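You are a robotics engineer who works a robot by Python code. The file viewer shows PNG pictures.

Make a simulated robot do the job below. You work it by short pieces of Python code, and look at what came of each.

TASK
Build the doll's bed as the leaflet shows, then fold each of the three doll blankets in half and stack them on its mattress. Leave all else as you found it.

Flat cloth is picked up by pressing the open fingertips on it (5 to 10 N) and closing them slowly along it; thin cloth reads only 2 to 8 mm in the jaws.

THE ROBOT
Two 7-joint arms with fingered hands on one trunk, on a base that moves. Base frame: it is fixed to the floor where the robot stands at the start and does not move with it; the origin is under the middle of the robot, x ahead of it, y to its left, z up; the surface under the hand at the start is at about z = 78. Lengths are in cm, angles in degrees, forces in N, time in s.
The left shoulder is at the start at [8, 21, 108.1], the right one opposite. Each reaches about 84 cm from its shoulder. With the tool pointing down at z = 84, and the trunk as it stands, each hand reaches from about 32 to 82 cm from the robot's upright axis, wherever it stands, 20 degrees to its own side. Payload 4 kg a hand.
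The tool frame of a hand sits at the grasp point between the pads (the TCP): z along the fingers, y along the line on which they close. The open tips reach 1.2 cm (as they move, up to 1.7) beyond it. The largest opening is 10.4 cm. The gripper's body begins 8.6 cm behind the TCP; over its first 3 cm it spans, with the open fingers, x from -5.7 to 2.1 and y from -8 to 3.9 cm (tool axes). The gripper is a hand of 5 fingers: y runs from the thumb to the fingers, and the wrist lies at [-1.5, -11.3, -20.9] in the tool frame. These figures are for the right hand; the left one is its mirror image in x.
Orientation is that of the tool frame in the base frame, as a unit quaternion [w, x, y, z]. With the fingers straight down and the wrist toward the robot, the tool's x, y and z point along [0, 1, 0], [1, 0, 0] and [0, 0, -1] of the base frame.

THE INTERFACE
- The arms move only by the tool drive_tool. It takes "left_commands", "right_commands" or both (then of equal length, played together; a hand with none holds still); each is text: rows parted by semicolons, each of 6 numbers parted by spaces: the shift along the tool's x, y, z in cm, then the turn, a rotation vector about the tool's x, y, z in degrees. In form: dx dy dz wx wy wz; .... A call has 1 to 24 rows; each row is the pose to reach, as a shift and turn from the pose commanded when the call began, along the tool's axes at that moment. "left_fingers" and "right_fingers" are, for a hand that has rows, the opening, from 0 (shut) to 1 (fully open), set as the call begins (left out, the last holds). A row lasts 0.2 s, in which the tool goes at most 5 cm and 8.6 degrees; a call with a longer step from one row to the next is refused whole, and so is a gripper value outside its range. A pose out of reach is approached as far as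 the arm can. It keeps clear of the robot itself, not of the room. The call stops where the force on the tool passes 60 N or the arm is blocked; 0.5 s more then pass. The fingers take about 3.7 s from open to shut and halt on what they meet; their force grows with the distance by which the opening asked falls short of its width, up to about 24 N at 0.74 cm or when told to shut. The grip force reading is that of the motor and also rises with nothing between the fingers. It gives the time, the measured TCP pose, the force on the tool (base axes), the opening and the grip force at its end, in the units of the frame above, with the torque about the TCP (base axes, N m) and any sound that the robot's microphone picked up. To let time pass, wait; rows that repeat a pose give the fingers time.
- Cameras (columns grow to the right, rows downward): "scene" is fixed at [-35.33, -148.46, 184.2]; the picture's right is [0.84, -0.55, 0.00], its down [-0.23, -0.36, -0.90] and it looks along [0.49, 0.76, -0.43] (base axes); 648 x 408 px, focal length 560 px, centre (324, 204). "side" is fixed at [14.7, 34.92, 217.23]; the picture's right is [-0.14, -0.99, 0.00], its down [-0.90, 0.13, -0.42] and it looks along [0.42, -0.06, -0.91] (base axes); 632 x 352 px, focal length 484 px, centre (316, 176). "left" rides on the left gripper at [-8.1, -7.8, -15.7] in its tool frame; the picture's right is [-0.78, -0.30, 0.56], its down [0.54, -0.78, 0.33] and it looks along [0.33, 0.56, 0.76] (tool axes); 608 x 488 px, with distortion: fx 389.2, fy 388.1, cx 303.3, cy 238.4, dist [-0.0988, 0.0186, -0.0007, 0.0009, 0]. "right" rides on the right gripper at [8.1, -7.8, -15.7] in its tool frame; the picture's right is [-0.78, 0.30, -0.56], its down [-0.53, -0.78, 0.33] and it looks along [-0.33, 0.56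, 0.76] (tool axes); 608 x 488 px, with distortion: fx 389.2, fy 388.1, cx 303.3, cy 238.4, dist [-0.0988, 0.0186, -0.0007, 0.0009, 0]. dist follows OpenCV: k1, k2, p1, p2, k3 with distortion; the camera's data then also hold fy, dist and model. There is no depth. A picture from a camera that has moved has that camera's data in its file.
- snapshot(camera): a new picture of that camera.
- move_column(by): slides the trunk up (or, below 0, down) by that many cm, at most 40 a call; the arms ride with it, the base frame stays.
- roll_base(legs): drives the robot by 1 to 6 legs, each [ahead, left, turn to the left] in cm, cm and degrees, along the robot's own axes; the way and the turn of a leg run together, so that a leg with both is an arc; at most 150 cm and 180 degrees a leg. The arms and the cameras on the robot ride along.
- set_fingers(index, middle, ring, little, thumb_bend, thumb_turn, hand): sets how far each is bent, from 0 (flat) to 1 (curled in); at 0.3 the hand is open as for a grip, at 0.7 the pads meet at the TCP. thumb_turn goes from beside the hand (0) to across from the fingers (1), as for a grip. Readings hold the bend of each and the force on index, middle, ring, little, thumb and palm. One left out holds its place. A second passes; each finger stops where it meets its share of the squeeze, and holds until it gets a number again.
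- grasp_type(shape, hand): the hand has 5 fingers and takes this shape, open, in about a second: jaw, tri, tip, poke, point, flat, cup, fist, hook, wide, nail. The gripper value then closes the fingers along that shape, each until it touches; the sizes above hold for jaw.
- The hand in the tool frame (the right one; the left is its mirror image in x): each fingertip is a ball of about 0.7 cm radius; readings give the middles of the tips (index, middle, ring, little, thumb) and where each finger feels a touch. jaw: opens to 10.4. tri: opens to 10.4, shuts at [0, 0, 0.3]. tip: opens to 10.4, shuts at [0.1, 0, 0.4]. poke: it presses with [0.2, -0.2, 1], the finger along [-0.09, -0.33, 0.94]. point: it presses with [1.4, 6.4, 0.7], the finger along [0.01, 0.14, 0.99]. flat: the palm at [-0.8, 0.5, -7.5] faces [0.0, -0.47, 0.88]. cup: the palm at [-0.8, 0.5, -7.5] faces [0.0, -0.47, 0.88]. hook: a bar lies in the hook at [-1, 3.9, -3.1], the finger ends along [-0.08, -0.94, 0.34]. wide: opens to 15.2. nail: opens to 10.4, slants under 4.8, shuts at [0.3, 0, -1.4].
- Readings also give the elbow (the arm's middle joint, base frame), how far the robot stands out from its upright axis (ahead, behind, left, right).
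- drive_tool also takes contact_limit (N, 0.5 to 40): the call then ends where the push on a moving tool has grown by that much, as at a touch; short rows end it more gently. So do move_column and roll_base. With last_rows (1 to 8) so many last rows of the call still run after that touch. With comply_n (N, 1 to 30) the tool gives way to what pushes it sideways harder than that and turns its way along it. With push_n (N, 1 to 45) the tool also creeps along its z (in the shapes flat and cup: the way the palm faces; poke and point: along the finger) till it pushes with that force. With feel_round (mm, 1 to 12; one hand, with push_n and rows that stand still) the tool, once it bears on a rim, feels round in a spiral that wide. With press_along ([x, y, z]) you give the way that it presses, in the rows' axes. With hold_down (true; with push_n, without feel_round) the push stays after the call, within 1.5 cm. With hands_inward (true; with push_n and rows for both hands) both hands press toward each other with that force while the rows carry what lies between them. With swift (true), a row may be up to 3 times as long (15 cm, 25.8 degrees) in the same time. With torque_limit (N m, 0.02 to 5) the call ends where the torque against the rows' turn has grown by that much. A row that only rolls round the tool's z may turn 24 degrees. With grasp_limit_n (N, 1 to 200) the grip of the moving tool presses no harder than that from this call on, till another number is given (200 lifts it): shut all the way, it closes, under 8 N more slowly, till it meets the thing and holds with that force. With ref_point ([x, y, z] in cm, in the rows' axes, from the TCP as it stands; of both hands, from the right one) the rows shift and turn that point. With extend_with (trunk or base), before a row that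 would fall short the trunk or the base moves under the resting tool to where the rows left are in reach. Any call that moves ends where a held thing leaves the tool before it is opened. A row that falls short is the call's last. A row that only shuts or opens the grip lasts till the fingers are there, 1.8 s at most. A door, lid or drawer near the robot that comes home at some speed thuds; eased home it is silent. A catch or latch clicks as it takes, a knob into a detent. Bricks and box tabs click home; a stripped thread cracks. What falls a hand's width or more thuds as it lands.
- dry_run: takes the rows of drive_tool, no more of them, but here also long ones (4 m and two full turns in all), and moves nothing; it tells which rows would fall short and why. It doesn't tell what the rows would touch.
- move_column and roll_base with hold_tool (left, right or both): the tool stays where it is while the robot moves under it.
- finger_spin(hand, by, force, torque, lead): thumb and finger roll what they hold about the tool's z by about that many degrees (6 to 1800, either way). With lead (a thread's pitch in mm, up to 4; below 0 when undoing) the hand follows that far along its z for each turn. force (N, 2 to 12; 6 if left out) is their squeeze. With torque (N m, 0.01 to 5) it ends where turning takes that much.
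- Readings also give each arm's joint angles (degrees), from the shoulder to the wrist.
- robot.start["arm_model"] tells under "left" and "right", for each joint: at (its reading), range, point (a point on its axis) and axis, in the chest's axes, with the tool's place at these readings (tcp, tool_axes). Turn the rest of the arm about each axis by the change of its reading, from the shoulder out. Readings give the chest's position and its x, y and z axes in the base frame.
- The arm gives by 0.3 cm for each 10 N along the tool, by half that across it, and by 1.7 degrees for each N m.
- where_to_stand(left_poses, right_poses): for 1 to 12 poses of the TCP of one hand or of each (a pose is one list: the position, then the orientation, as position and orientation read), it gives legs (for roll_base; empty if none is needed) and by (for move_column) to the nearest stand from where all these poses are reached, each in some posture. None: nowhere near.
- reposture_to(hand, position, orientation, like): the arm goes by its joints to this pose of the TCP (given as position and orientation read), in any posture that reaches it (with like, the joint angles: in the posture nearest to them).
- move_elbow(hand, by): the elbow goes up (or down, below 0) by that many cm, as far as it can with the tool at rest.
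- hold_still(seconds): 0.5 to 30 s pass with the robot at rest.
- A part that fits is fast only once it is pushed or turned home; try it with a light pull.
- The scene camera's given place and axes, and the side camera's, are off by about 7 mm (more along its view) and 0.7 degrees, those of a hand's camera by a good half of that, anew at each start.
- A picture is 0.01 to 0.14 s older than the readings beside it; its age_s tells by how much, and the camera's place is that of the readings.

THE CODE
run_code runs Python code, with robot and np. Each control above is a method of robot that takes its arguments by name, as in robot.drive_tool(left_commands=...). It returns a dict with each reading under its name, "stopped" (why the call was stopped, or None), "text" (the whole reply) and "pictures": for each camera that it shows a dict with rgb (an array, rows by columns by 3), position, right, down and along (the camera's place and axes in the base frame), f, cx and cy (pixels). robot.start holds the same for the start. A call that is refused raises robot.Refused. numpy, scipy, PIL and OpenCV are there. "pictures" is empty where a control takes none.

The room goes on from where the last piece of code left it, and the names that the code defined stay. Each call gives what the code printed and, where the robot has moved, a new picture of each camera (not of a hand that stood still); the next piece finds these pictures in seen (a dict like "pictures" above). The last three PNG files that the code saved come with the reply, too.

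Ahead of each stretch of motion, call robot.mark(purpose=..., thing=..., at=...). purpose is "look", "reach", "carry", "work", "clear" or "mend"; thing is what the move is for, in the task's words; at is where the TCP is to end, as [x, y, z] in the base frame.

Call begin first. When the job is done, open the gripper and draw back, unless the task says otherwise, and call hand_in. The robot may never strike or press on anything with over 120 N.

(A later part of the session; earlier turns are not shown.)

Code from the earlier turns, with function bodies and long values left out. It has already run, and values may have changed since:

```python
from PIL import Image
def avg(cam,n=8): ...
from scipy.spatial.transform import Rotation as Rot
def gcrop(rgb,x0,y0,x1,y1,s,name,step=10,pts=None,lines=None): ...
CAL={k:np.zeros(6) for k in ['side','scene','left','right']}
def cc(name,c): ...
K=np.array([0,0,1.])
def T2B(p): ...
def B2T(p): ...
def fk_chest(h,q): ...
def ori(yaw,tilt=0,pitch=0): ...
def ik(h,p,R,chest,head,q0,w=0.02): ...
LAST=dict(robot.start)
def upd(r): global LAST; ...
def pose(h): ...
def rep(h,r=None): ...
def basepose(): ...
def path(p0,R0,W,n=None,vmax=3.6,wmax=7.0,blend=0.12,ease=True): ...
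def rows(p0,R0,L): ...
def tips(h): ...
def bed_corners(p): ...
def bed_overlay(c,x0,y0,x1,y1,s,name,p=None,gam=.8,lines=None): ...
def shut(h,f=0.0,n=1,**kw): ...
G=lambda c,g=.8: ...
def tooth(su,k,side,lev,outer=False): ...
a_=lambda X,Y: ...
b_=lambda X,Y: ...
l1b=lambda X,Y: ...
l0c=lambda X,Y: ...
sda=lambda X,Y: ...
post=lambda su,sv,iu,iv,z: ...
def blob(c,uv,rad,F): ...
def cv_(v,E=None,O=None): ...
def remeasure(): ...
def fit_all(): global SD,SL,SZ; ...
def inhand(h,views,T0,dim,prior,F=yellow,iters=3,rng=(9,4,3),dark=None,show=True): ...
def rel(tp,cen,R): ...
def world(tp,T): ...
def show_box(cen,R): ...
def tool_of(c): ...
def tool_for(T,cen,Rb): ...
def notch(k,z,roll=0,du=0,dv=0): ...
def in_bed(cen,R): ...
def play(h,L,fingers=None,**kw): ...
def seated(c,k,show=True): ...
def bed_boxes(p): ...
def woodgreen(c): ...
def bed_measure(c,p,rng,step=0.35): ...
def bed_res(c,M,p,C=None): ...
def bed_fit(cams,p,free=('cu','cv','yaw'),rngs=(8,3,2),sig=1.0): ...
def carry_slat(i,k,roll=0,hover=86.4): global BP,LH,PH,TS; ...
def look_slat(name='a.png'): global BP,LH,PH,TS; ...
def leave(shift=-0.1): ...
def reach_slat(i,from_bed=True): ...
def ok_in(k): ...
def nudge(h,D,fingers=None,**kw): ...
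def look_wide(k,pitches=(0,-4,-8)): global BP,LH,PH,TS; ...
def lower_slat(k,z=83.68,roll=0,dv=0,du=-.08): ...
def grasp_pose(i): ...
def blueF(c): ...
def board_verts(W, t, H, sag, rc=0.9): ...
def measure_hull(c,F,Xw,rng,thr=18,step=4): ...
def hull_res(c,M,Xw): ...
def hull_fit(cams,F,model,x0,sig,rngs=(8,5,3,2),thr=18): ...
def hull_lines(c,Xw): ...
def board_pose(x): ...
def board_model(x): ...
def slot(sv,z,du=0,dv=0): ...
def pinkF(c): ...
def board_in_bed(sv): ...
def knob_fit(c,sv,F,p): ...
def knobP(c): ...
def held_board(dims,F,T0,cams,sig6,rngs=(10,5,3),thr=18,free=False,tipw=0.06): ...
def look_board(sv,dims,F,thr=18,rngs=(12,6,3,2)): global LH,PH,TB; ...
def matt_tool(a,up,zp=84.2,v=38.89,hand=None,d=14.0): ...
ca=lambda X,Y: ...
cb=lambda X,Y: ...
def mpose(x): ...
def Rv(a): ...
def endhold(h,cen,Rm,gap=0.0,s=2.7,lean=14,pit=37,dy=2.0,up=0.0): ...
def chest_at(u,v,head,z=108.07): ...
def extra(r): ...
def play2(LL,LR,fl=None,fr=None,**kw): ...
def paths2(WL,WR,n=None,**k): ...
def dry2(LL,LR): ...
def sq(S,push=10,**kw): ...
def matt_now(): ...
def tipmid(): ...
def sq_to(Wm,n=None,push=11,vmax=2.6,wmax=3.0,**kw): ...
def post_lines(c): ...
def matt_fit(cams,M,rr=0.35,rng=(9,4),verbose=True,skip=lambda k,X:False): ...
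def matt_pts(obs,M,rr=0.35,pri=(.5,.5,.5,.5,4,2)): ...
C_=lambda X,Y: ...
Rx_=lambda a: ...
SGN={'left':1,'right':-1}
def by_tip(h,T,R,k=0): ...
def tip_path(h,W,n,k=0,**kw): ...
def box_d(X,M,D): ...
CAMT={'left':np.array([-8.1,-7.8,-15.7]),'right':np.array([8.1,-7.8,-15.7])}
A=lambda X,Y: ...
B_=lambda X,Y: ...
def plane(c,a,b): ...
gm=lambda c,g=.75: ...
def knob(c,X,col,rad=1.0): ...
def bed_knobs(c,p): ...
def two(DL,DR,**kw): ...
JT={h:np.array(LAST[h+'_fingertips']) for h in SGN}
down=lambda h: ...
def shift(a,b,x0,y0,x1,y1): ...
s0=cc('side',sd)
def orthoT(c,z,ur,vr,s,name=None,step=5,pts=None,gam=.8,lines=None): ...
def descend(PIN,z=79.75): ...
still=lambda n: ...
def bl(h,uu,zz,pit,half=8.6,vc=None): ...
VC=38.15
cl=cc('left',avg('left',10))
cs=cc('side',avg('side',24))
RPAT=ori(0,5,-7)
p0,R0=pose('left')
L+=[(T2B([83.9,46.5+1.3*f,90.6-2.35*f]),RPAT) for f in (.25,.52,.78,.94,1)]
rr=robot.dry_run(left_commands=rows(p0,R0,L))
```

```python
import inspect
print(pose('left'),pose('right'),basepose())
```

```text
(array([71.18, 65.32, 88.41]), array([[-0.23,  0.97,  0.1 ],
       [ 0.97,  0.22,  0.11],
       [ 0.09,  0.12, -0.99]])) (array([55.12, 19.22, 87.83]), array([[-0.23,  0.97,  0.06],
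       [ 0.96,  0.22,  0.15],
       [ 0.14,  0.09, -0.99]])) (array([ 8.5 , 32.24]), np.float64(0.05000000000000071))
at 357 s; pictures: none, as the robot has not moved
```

```python
print(CAL.keys())
cs=cc('side',avg('side',8)); csc=cc('scene',avg('scene',8))
Image.fromarray(gm(cs)).resize((1264,704),Image.BICUBIC).save('a.png')
orthoT(cs,78.25,(36,74),(-36,32),16,'b.png')
Image.fromarray(gm(csc)).resize((1296,816),Image.BICUBIC).save('c.png')
print({k:v for k,v in LAST.items() if k not in('pictures','text')})
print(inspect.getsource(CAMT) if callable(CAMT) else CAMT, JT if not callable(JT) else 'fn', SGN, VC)
```

```text
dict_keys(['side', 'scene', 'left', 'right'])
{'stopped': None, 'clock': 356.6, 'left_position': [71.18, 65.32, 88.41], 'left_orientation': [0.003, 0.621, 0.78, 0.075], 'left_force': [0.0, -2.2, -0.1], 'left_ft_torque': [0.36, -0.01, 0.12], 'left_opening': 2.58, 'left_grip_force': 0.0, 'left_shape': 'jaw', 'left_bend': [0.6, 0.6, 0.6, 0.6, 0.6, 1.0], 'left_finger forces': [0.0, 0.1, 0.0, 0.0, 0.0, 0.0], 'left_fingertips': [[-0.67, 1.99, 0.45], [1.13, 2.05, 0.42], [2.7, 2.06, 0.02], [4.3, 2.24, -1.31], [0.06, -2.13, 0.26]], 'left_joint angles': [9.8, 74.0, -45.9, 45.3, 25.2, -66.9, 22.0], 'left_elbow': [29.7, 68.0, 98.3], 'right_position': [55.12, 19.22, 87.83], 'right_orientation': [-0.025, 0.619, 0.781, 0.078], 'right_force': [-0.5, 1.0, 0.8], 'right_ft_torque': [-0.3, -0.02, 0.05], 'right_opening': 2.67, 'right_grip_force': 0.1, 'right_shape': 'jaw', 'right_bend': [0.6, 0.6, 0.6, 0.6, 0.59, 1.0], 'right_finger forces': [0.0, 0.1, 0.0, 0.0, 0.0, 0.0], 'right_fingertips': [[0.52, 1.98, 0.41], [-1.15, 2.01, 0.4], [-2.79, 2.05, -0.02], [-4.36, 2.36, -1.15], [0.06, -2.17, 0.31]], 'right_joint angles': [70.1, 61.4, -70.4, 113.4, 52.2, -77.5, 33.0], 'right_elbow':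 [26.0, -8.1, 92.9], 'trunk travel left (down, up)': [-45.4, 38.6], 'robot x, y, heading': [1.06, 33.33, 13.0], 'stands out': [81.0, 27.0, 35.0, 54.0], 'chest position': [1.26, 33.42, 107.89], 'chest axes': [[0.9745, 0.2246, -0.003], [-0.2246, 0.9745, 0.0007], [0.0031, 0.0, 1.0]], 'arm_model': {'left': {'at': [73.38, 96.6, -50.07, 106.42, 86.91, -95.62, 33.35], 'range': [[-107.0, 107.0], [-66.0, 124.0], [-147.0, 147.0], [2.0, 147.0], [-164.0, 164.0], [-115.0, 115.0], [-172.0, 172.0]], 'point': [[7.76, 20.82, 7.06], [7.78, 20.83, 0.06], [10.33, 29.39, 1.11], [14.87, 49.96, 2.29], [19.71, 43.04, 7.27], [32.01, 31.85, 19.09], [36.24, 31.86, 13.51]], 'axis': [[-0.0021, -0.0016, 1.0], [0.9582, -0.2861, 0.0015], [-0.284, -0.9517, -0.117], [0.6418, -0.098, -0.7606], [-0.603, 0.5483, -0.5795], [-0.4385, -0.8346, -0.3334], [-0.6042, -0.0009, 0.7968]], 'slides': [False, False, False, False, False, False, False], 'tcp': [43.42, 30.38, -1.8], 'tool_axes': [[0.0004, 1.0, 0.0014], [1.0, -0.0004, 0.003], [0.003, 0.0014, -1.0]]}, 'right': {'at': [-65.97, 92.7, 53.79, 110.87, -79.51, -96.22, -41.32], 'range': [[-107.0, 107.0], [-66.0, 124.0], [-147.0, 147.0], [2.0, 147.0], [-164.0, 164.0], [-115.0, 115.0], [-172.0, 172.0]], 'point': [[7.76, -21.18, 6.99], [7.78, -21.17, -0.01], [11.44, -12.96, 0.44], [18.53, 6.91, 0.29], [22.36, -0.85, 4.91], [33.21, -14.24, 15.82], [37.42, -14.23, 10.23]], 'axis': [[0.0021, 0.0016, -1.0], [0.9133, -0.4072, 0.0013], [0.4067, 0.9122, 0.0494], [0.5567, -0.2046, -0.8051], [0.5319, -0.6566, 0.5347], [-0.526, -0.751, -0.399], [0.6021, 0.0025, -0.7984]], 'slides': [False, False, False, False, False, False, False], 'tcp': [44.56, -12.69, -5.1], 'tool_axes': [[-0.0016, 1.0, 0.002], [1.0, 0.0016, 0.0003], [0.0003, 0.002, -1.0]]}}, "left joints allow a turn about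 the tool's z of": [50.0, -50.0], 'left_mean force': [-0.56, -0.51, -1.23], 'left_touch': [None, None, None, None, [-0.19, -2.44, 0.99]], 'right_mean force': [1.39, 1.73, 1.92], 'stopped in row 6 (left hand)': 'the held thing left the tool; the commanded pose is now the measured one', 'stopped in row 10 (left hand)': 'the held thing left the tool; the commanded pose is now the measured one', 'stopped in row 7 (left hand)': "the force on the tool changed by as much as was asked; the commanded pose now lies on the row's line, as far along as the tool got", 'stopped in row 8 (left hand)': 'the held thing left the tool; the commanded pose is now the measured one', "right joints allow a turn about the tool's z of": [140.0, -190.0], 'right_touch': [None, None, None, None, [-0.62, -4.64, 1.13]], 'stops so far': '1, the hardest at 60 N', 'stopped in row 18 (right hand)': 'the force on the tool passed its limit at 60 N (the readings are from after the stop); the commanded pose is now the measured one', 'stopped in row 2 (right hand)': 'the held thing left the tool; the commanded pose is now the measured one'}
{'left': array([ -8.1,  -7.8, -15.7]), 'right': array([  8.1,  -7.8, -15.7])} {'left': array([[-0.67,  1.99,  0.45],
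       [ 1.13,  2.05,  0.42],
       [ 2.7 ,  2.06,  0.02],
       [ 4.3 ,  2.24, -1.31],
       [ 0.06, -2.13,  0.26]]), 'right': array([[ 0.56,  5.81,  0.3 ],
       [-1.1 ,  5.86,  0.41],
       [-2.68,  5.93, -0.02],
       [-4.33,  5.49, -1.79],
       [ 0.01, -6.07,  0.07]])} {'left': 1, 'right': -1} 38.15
at 357 s; pictures: a.png, b.png, c.png
```

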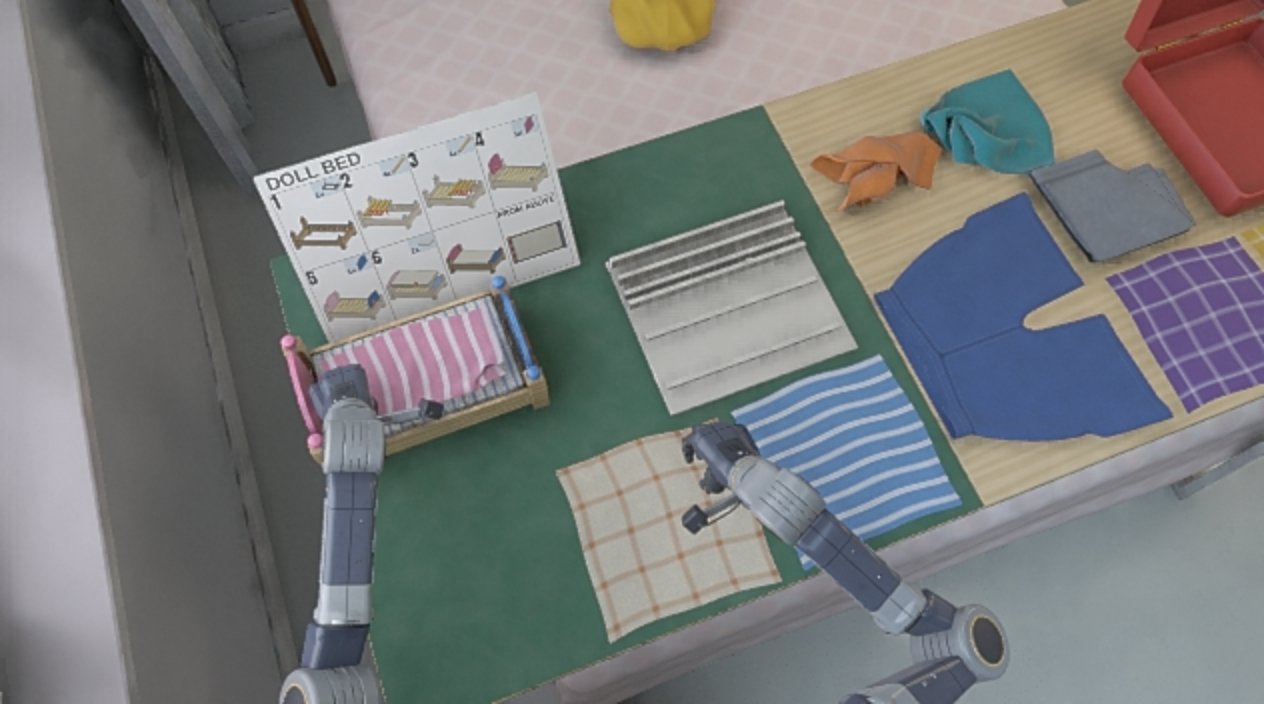

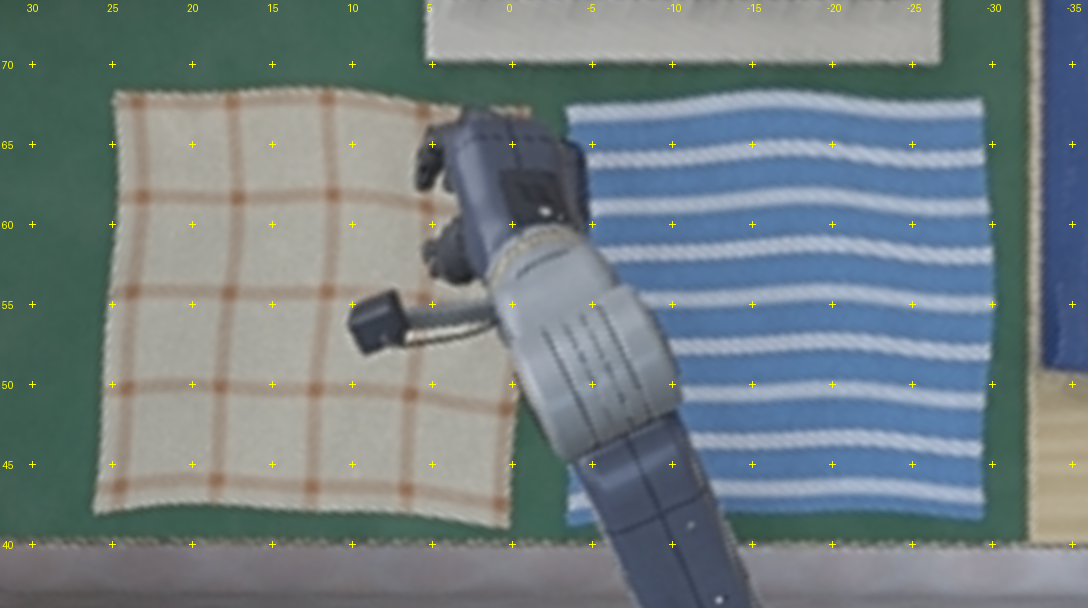

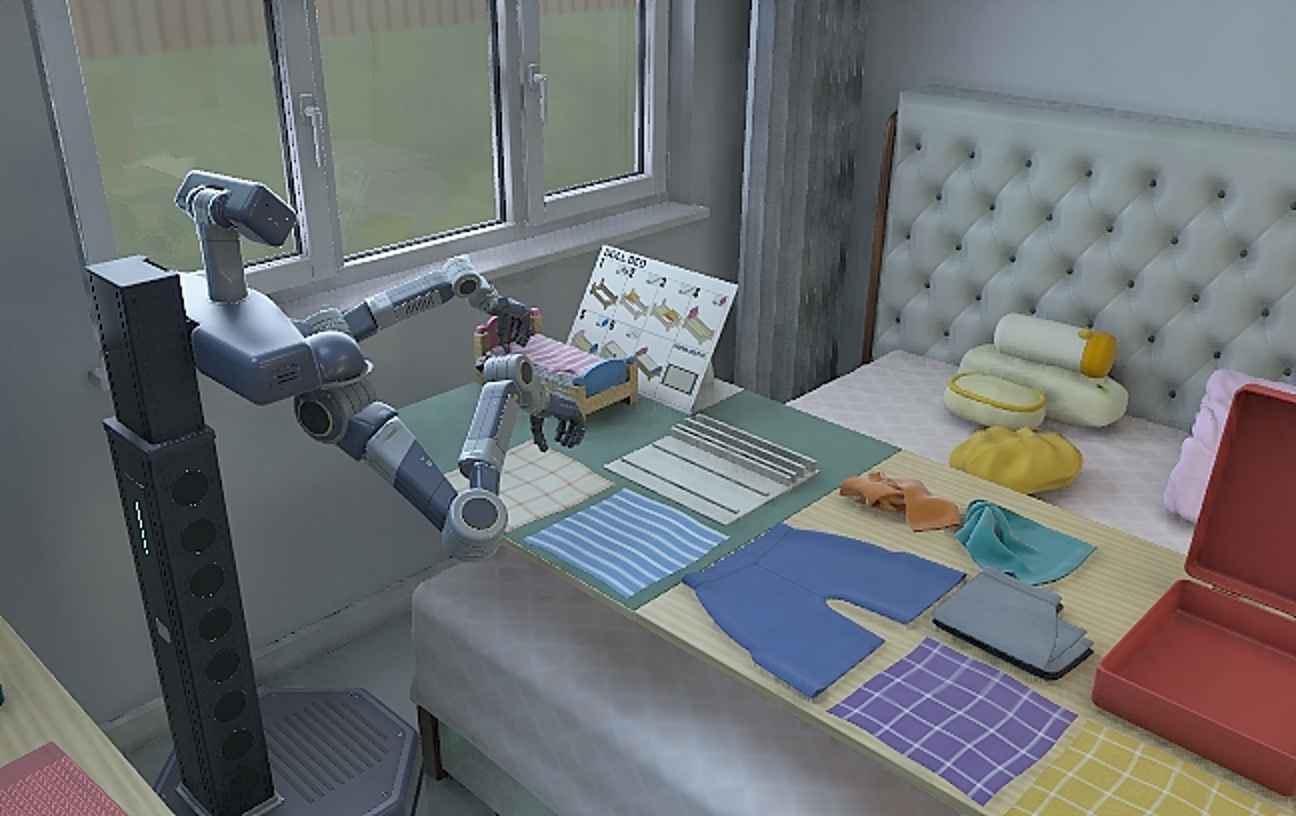

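```python
for h in ['left','right']:
    print(h,B2T(pose(h)[0]),B2T(LAST[h+'_elbow']))
def camc(h,p,R): return p+R@CAMT[h]
for half,tilt in [(8.7,7.5),(9.7,4),(10,3),(10.3,2),(10.9,0)]:
    d=[camc(h,T2B([55,12+SGN[h]*half,80]),ori(0,-tilt*SGN[h],-1.6)) for h in ['left','right']]
    R=ori(0,-tilt,-1.6); tp=np.array([[-0.6,3.8,0.4],[1.1,3.8,.42],[2.7,3.9,0.0],[4.3,3.9,-1.5],[0,-4,.25]])@R.T
    print(half,tilt,np.linalg.norm(d[0]-d[1]),B2T(tp[0]),B2T(tp[1]),B2T(tp[2]),B2T(tp[4]))
```

```text
left [84.01 47.71 88.41] [44.18 59.61 98.3 ]
right [58.03  6.38 87.83] [ 23.52 -13.72  92.9 ]
8.7 7.5 5.437115681453895 [ 3.81 -0.65 -0.21] [ 3.81  1.04 -0.45] [ 3.91  2.68 -0.24] [-3.99 -0.03 -0.36]
9.7 4 5.429815661356381 [ 3.81 -0.63 -0.25] [ 3.81  1.07 -0.39] [ 3.9   2.69 -0.08] [-3.99 -0.02 -0.36]
10 3 5.465550563004342 [ 3.81 -0.62 -0.26] [ 3.81  1.08 -0.37] [ 3.9   2.7  -0.03] [-3.99 -0.01 -0.36]
10.3 2 5.5057127987491805 [ 3.81 -0.61 -0.27] [ 3.81  1.08 -0.35] [3.9  2.7  0.01] [-3.99 -0.01 -0.36]
10.9 0 5.600000000000001 [ 3.81 -0.6  -0.29] [ 3.81  1.1  -0.31] [3.9  2.7  0.11] [-3.99  0.   -0.36]
at 357 s; pictures: none, as the robot has not moved
```

```python
HALF=9.8; TILT=4.0
PIN={'left':[55.25,11.95+HALF],'right':[54.45,11.95-HALF]}
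yawP=-np.degrees(np.arctan2(55.25-54.45,2*HALF)); print('yaw',yawP)
chest=np.array(LAST['chest position']); head=LAST['robot x, y, heading'][2]
for dz in [0,5,8]:
  for h in ['left','right']:
    q=np.array(LAST[h+'_joint angles']); p0,R0=pose(h); p0=p0+[0,0,dz]
    R=ori(yawP,-TILT*SGN[h],-1.6)
    L=path(p0,R0,[(T2B(PIN[h]+[88]),R),(T2B(PIN[h]+[79]),R)],n=12)
    for p,Rr in L: q,e=ik(h,p,Rr,chest+[0,0,dz],head,q)
    el=fk_chest(h,q)[2]
    el=np.array(el); Rc=Rot.from_rotvec(K*np.radians(head)).as_matrix()
    print(dz,h,q.round(0),round(e,2),B2T(chest+[0,0,dz]+el@Rc.T) if el.ndim==1 else B2T((chest+[0,0,dz]+el@Rc.T)[3]))
```

```text
yaw -2.3373058591238114
0 left [ -7.  48. -60.  90.   8. -94.  67.] 0.0 [[ 38.17  52.12  87.16]
 [  8.08  31.87 107.24]]
0 right [ 84.  51. -85. 113.  42. -71.  25.] 0.0 [[ 16.88 -12.24  88.95]
 [  8.69  31.66 108.67]]
5 left [ -6.  42. -63.  86.   4. -87.  68.] 0.0 [[ 36.1   52.83  90.18]
 [  8.02  31.9  112.29]]
5 right [ 89.  46. -93. 110.  37. -64.  23.] 0.0 [[ 15.12 -10.59  92.13]
 [  8.79  31.6  113.61]]
8 left [ -6.  39. -64.  83.   1. -83.  69.] 0.0 [[ 34.92  53.09  92.21]
 [  7.98  31.92 115.32]]
8 right [ 91.  44. -97. 106.  34. -59.  21.] 0.0 [[ 14.31  -9.68  94.28]
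 [  8.83  31.57 116.57]]
at 357 s; pictures: none, as the robot has not moved
```

```python
robot.mark(purpose='clear',thing='pink doll blanket',at=list(map(float,pose('left')[0]+[0,0,5])))
r=upd(robot.move_column(by=5)); rep('left'); rep('right'); print(LAST['chest position'])
cl=cc('left',avg('left',6)); Image.fromarray(gm(cl)).resize((1216,976),Image.BICUBIC).save('a.png')
csc=cc('scene',avg('scene',8)); gcrop(gm(csc),220,130,340,220,9,'b.png',step=0)
```

```text
left T [84.08 47.72 93.35] y [0.993, -0.005, 0.121] z [0.121, 0.088, -0.989] F [ 0.1  0.4 -2.3] open 2.58 grip 0.0 ff [0.1, 0.0, 0.0, 0.0, 0.0, 0.0] q [9.9, 74.2, -46.5, 45.1, 25.7, -66.7, 22.2] stopped None t 357.8
right T [58.03  6.32 92.82] y [0.996, -0.002, 0.091] z [0.09, 0.136, -0.987] F [0.4 0.2 0.3] open 2.67 grip 0.0 ff [0.0, 0.1, 0.1, 0.1, 0.0, 0.0] q [70.3, 61.5, -70.5, 113.4, 52.3, -77.3, 33.0] stopped None t 357.8
[1.29, 33.42, 112.88]
at 358 s; pictures: scene, right, left, side, a.png, b.png
```

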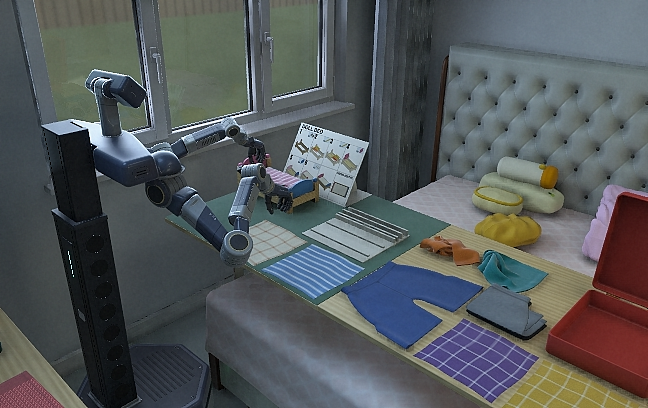

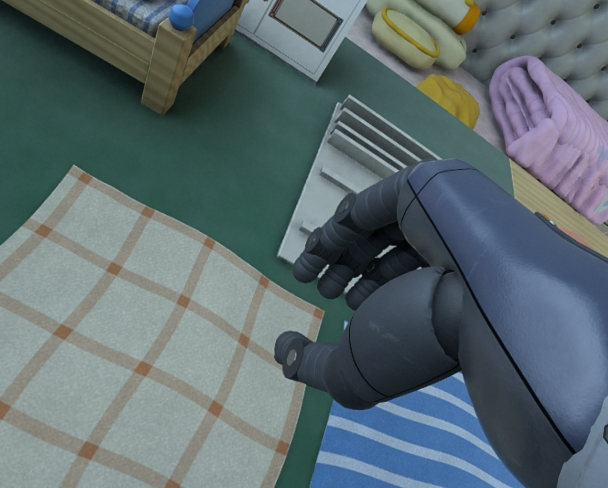

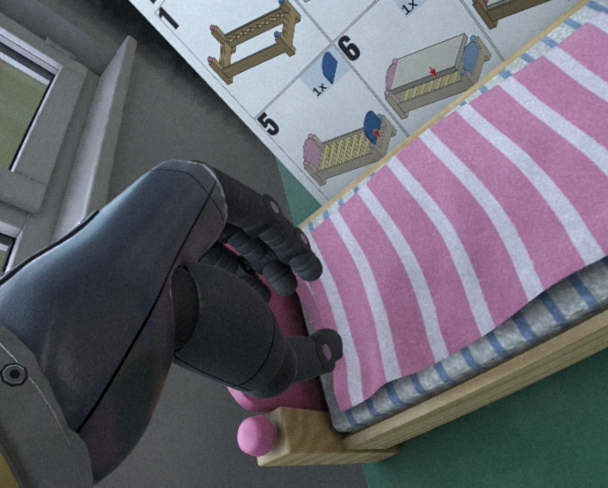

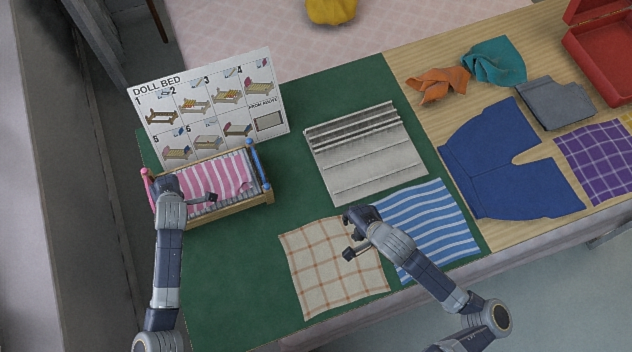

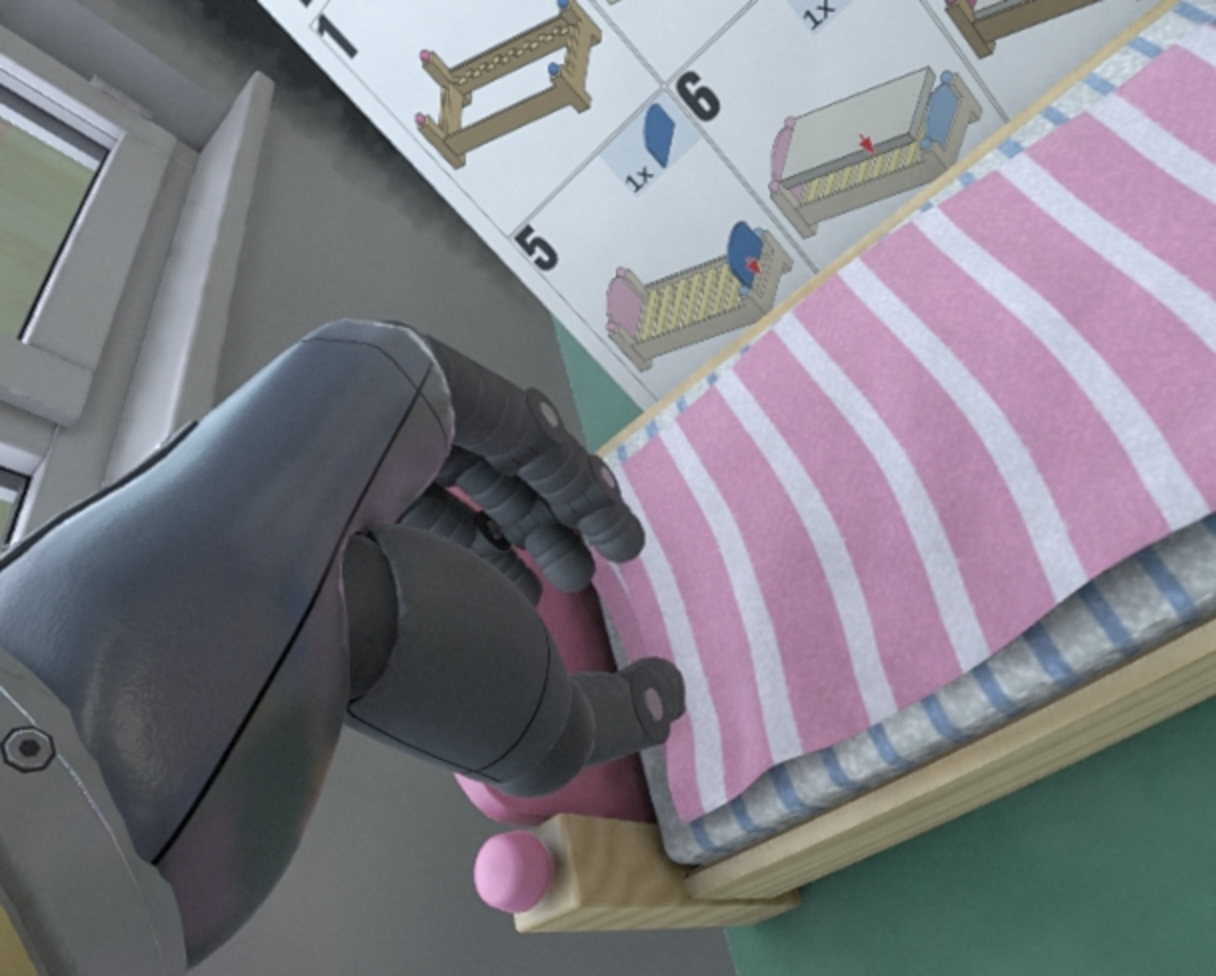

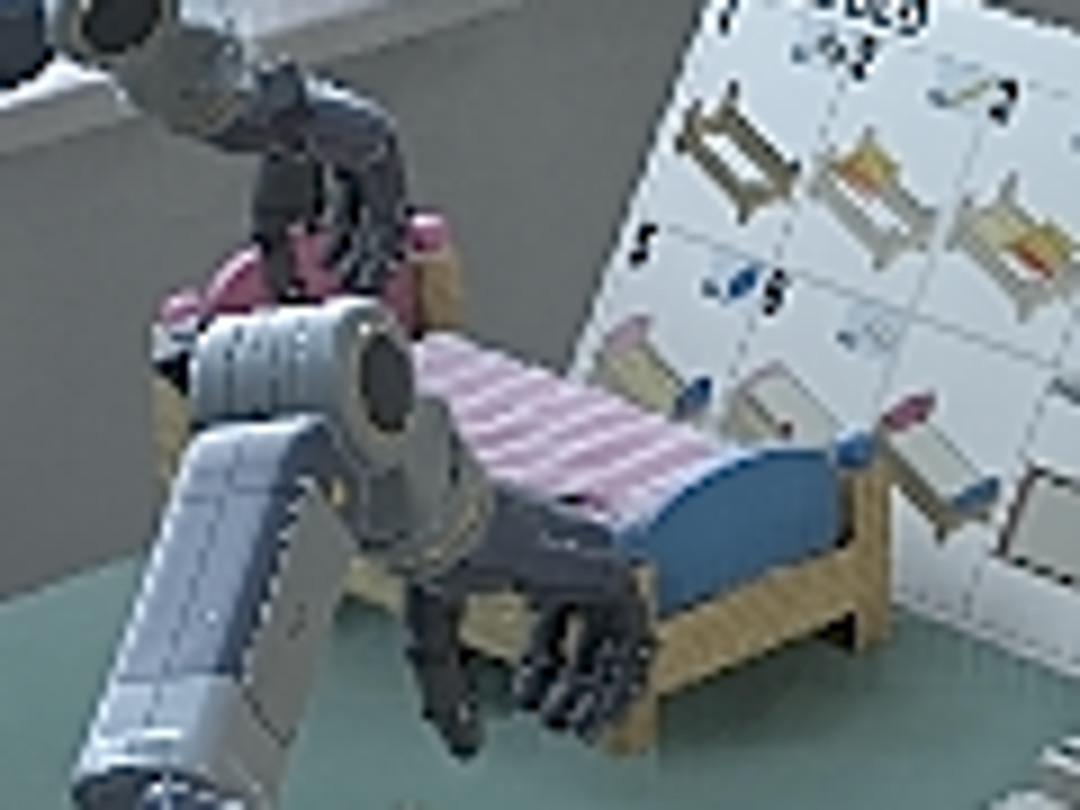

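```python
RB={h:ori(yawP,-TILT*SGN[h],-1.6) for h in ['left','right']}
WL=[(T2B([72,39,93.0]),ori(0,2,-5)),(T2B([57.5,24.0,87]),RB['left']),(T2B(PIN['left']+[82.3]),RB['left'])]
WR=[(T2B([55.0,2.4,87]),RB['right']),(T2B(PIN['right']+[82.3]),RB['right'])]
LL=path(*pose('left'),WL,n=16); LR=path(*pose('right'),WR,n=11); LR+= [LR[-1]]*5
print('min cam dist',min(np.linalg.norm(camc('left',*a)-camc('right',*b)) for a,b in zip(LL,LR)))
r=dry2(LL,LR)
```

```text
min cam dist 5.646135397739143
every row is in reach
left fingertips at the last pose, as now bent (base frame): [[51.1, 33.2, 82.0], [50.9, 34.9, 81.8], [50.6, 36.5, 82.1], [50.3, 38.2, 83.2], [46.9, 33.1, 81.9]]
right fingertips at the last pose, as now bent (base frame): [[54.4, 15.3, 82.0], [54.7, 13.6, 81.9], [55.1, 11.9, 82.2], [55.6, 10.4, 83.3], [50.5, 13.9, 82.0]]
at 358 s; pictures: scene, side
```

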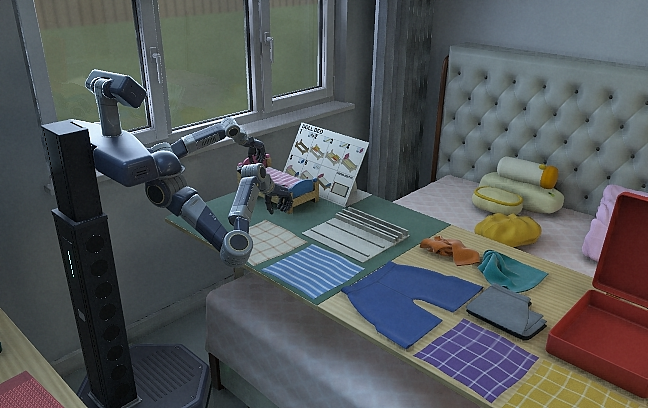

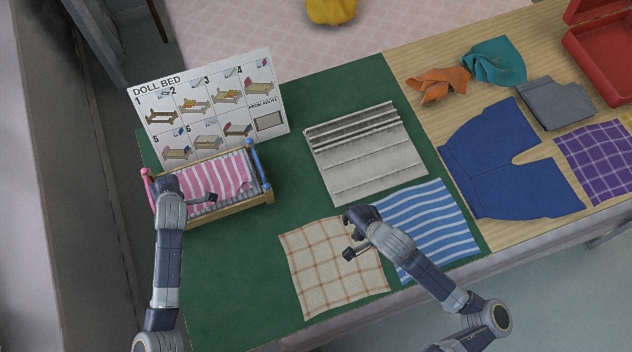

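```python
robot.mark(purpose='reach',thing='plaid doll blanket',at=list(map(float,T2B(PIN['left']+[79.7]))))
r=play2(LL,LR,0.62,0.62)
for h in ['left','right']: print(h,B2T(LAST[h+'_elbow']),LAST[h+'_fingertips'], B2T(tips(h)[0]),B2T(tips(h)[1]),B2T(tips(h)[4]))
cs=cc('side',avg('side',8)); orthoT(cs,87.2,(74,102),(20,58),26,'a.png')
cl=cc('left',avg('left',4)); cr=cc('right',avg('right',4))
a=orthoT(cl,78.25,(38,72),(-4,30),16); b=orthoT(cr,78.25,(38,72),(-4,30),16)
orthoT(cl,78.25,(38,72),(-4,30),20,'b.png'); orthoT(cr,78.25,(38,72),(-4,30),20,'c.png')
```

```text
left T [55.2  21.67 82.22] y [0.999, -0.041, 0.034] z [0.031, -0.067, -0.997] F [ 0.1 -2.2 -0.1] open 6.55 grip 0.0 ff [0.0, 0.0, 0.0, 0.0, 0.1, 0.0] q [-7.5, 45.9, -60.9, 88.6, 5.7, -92.0, 67.2] stopped None t 361.4
right T [54.45  2.14 82.35] y [0.999, -0.044, 0.025] z [0.028, 0.069, -0.997] F [-1.2  1.1 -0.7] open 6.32 grip 0.1 ff [0.0, 0.0, 0.1, 0.0, 0.0, 0.0] q [85.7, 49.6, -87.5, 112.5, 40.5, -69.3, 24.7] stopped None t 361.4
    ['stops so far: 1, the hardest at 60 N']
left [37.29 52.38 91.3 ] [[-0.63, 3.89, 0.4], [1.09, 3.9, 0.43], [2.66, 4.0, -0.01], [4.33, 4.16, -1.2], [0.04, -4.09, 0.3]] [59.07 20.86 81.99] [59.15 22.57 81.85] [51.13 21.86 81.78]
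right [ 16.13 -11.51  93.4 ] [[0.69, 3.92, 0.39], [-1.13, 3.95, 0.46], [-2.84, 3.94, 0.08], [-4.36, 4.21, -1.2], [-0.05, -4.05, 0.31]] [58.4   2.69 82.11] [58.36  0.88 81.91] [50.41  2.29 81.94]
at 361 s; pictures: scene, right, left, side, a.png, b.png, c.png
```

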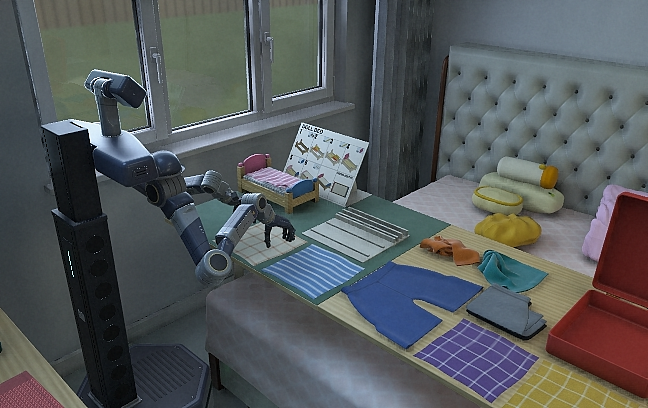

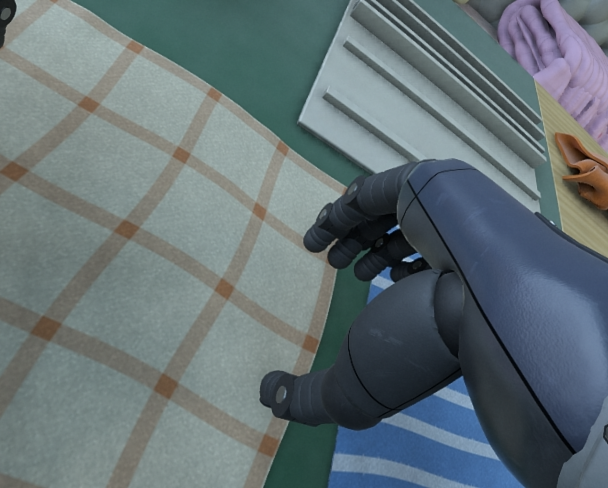

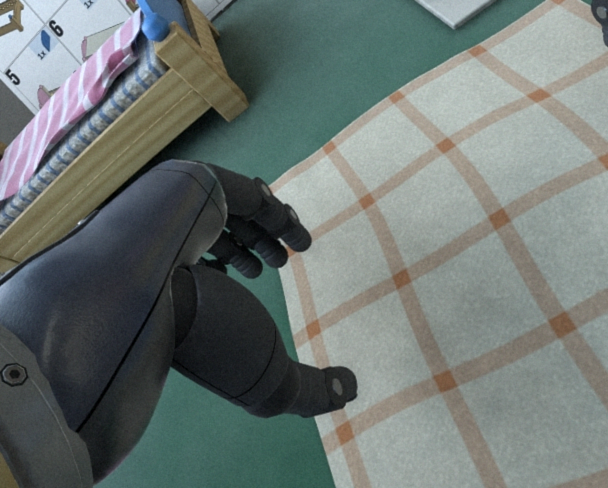

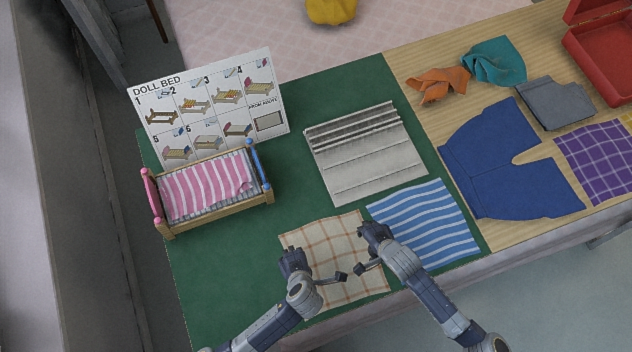

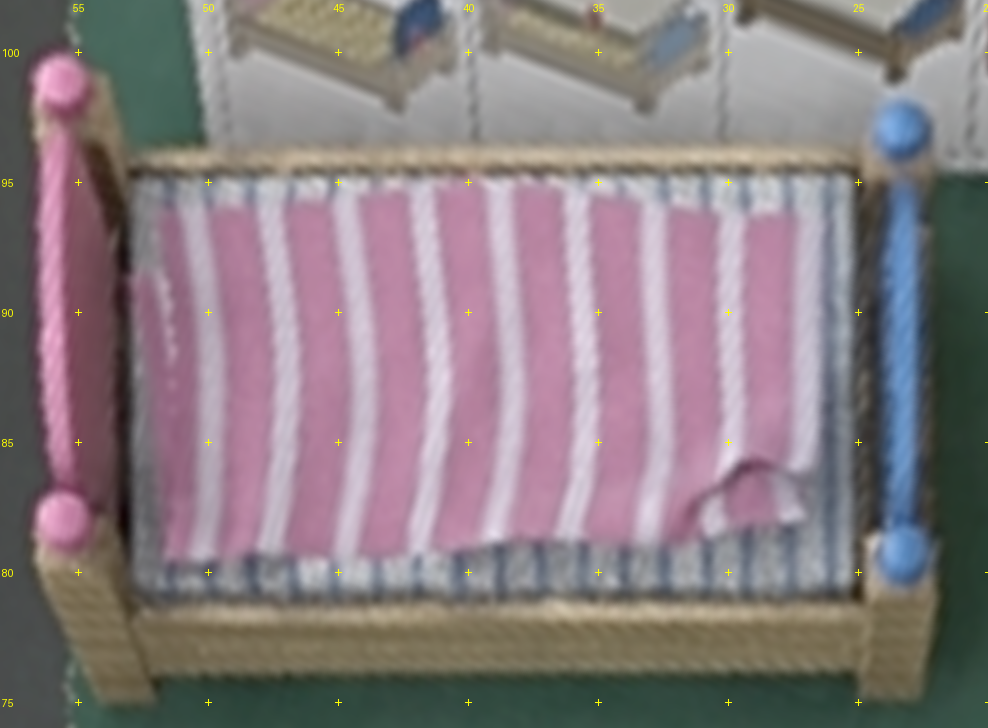

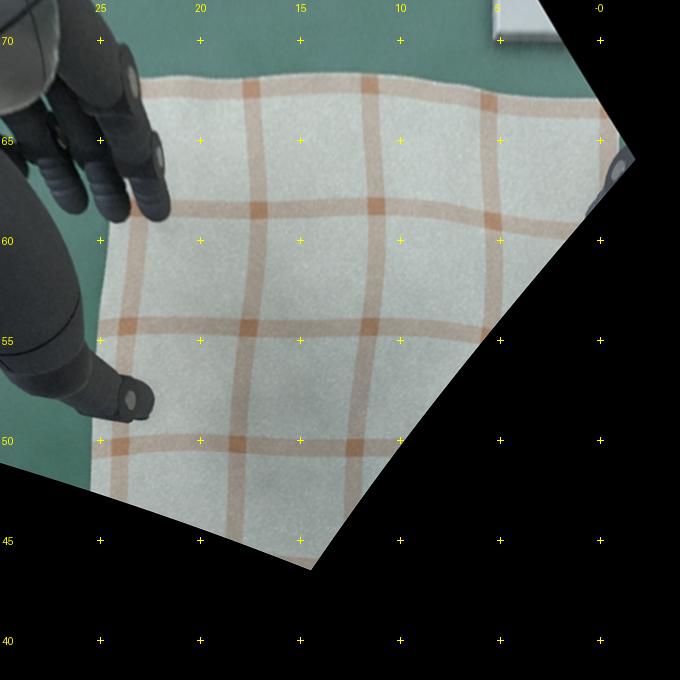

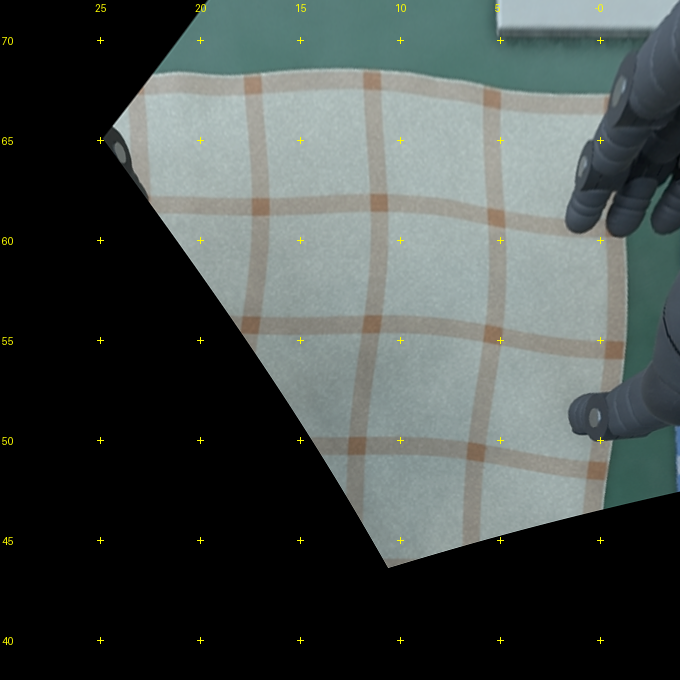

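```python
r=descend(PIN,79.7)
r=play2(*still(4),push_n=8.5)
for h in ['left','right']: print(h,LAST[h+'_touch'],LAST[h+'_fingertips'],LAST[h+'_mean force'],B2T(LAST[h+'_elbow']))
```

```text
left T [55.25 21.78 79.74] y [0.999, -0.041, 0.026] z [0.023, -0.073, -0.997] F [ 0.9 -1.9  1. ] open 6.55 grip 0.1 ff [0.0, 0.0, 0.1, 0.0, 0.0, 0.1] q [-6.5, 43.1, -61.9, 86.9, 4.1, -88.2, 67.5] stopped None t 362.9
right T [54.36  2.1  79.7 ] y [0.999, -0.038, 0.029] z [0.031, 0.061, -0.998] F [ 0.1  1.3 -0.7] open 6.32 grip 0.1 ff [0.1, 0.0, 0.2, 0.0, 0.1, 0.0] q [88.4, 46.5, -91.7, 110.6, 37.3, -65.3, 22.4] stopped None t 362.9
    ['stops so far: 1, the hardest at 60 N']
left T [55.3  21.7  79.27] y [0.999, -0.041, 0.023] z [0.02, -0.075, -0.997] F [ 0.1 -2.5  8.3] open 6.5 grip 0.0 ff [0.0, 0.0, 0.1, 0.1, 0.0, 0.1] q [-6.7, 42.8, -61.7, 85.8, 4.1, -87.1, 67.5] stopped None t 364.2
right T [54.45  2.25 79.26] y [0.999, -0.038, 0.026] z [0.029, 0.065, -0.997] F [ 0.8  0.8 10.9] open 6.44 grip 0.0 ff [0.1, 0.0, 0.0, 0.0, 0.0, 0.0] q [88.0, 46.0, -91.9, 109.6, 37.0, -64.8, 22.2] stopped None t 364.2
    ['stops so far: 1, the hardest at 60 N']
left [None, None, None, None, [-0.19, -2.44, 0.99]] [[-0.63, 3.89, 0.4], [1.09, 3.9, 0.43], [2.66, 4.0, -0.01], [4.33, 4.16, -1.2], [0.04, -4.09, 0.3]] [1.15, -1.65, 4.57] [36.16 52.84 90.3 ]
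right [None, None, None, None, [-0.62, -4.64, 1.13]] [[0.69, 3.92, 0.39], [-1.14, 3.99, 0.29], [-2.84, 3.94, 0.08], [-4.36, 4.21, -1.2], [-0.13, -3.94, 0.33]] [0.28, 1.29, 6.4] [ 15.16 -10.36  92.1 ]
at 364 s; pictures: scene, right, left, side
```

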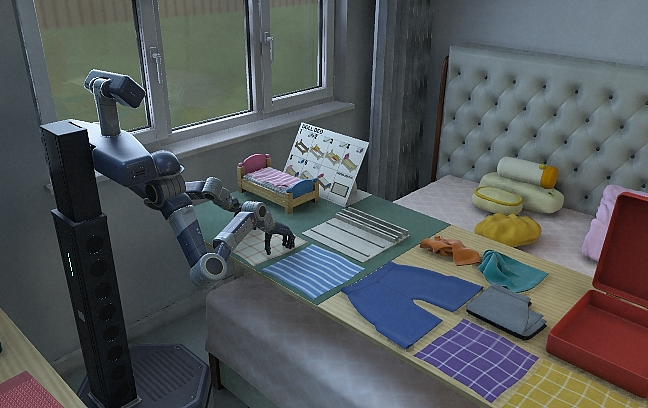

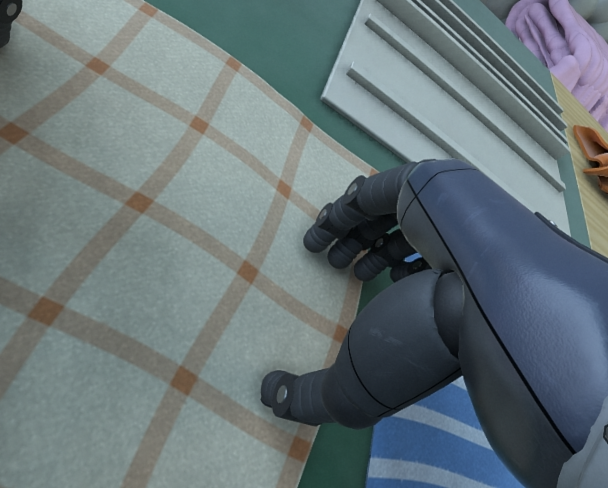

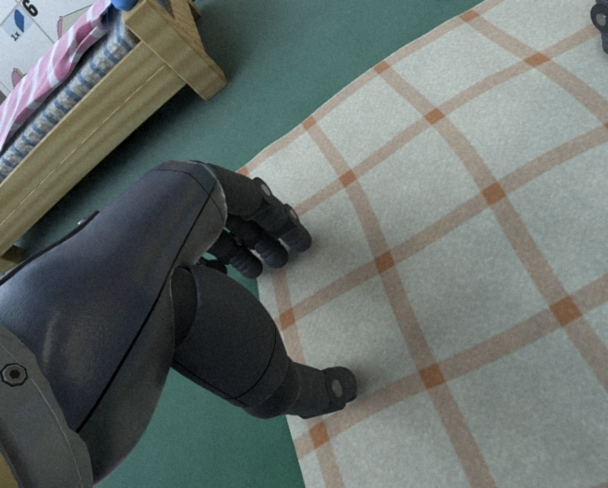

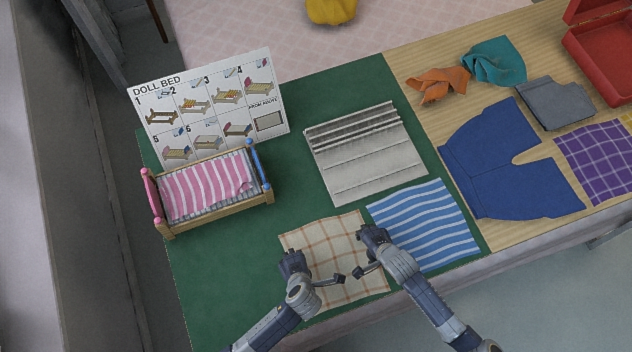

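```python
robot.mark(purpose='work',thing='plaid doll blanket (pinch its midline)',at=list(map(float,pose('left')[0])))
r=play2(*still(14),0.0,0.0,push_n=8.5)
for h in ['left','right']: print(h,r.get(h+'_touch'),LAST[h+'_fingertips'],LAST[h+'_mean force'])
cl=cc('left',avg('left',4)); cr=cc('right',avg('right',4))
Image.fromarray(np.hstack([gm(cl)[150:450,150:500],gm(cr)[150:450,108:458]])).resize((1400,600),Image.BICUBIC).save('a.png')
```

```text
left T [55.16 21.67 79.13] y [0.999, -0.042, 0.024] z [0.021, -0.077, -0.997] F [-1.3 -2.2  5.7] open 0.2 grip 24.6 ff [0.1, 0.0, 0.1, 0.0, 0.0, 0.0] q [-6.7, 42.5, -61.9, 85.9, 3.8, -86.9, 67.6] stopped None t 369.7
right T [54.44  2.32 79.17] y [0.999, -0.036, 0.036] z [0.038, 0.065, -0.997] F [-0.1  2.7 10.1] open 0.0 grip 24.2 ff [0.0, 0.0, 0.0, 0.1, 0.0, 0.1] q [88.6, 45.5, -92.4, 109.7, 36.6, -64.1, 21.9] stopped None t 369.7
    ['stops so far: 1, the hardest at 60 N']
left None [[-0.57, -0.29, 0.21], [0.91, -0.24, 0.1], [2.63, -0.03, 0.01], [4.28, 0.06, -1.17], [-0.07, -1.71, 0.23]] [-2.79, -1.26, 8.23]
right None [[0.59, -0.38, 0.17], [-1.16, -0.3, 0.17], [-2.8, 0.06, 0.01], [-4.31, 0.21, -1.19], [-0.01, -1.1, 0.02]] [-0.34, 2.44, 8.52]
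at 370 s; pictures: scene, right, left, side, a.png
```

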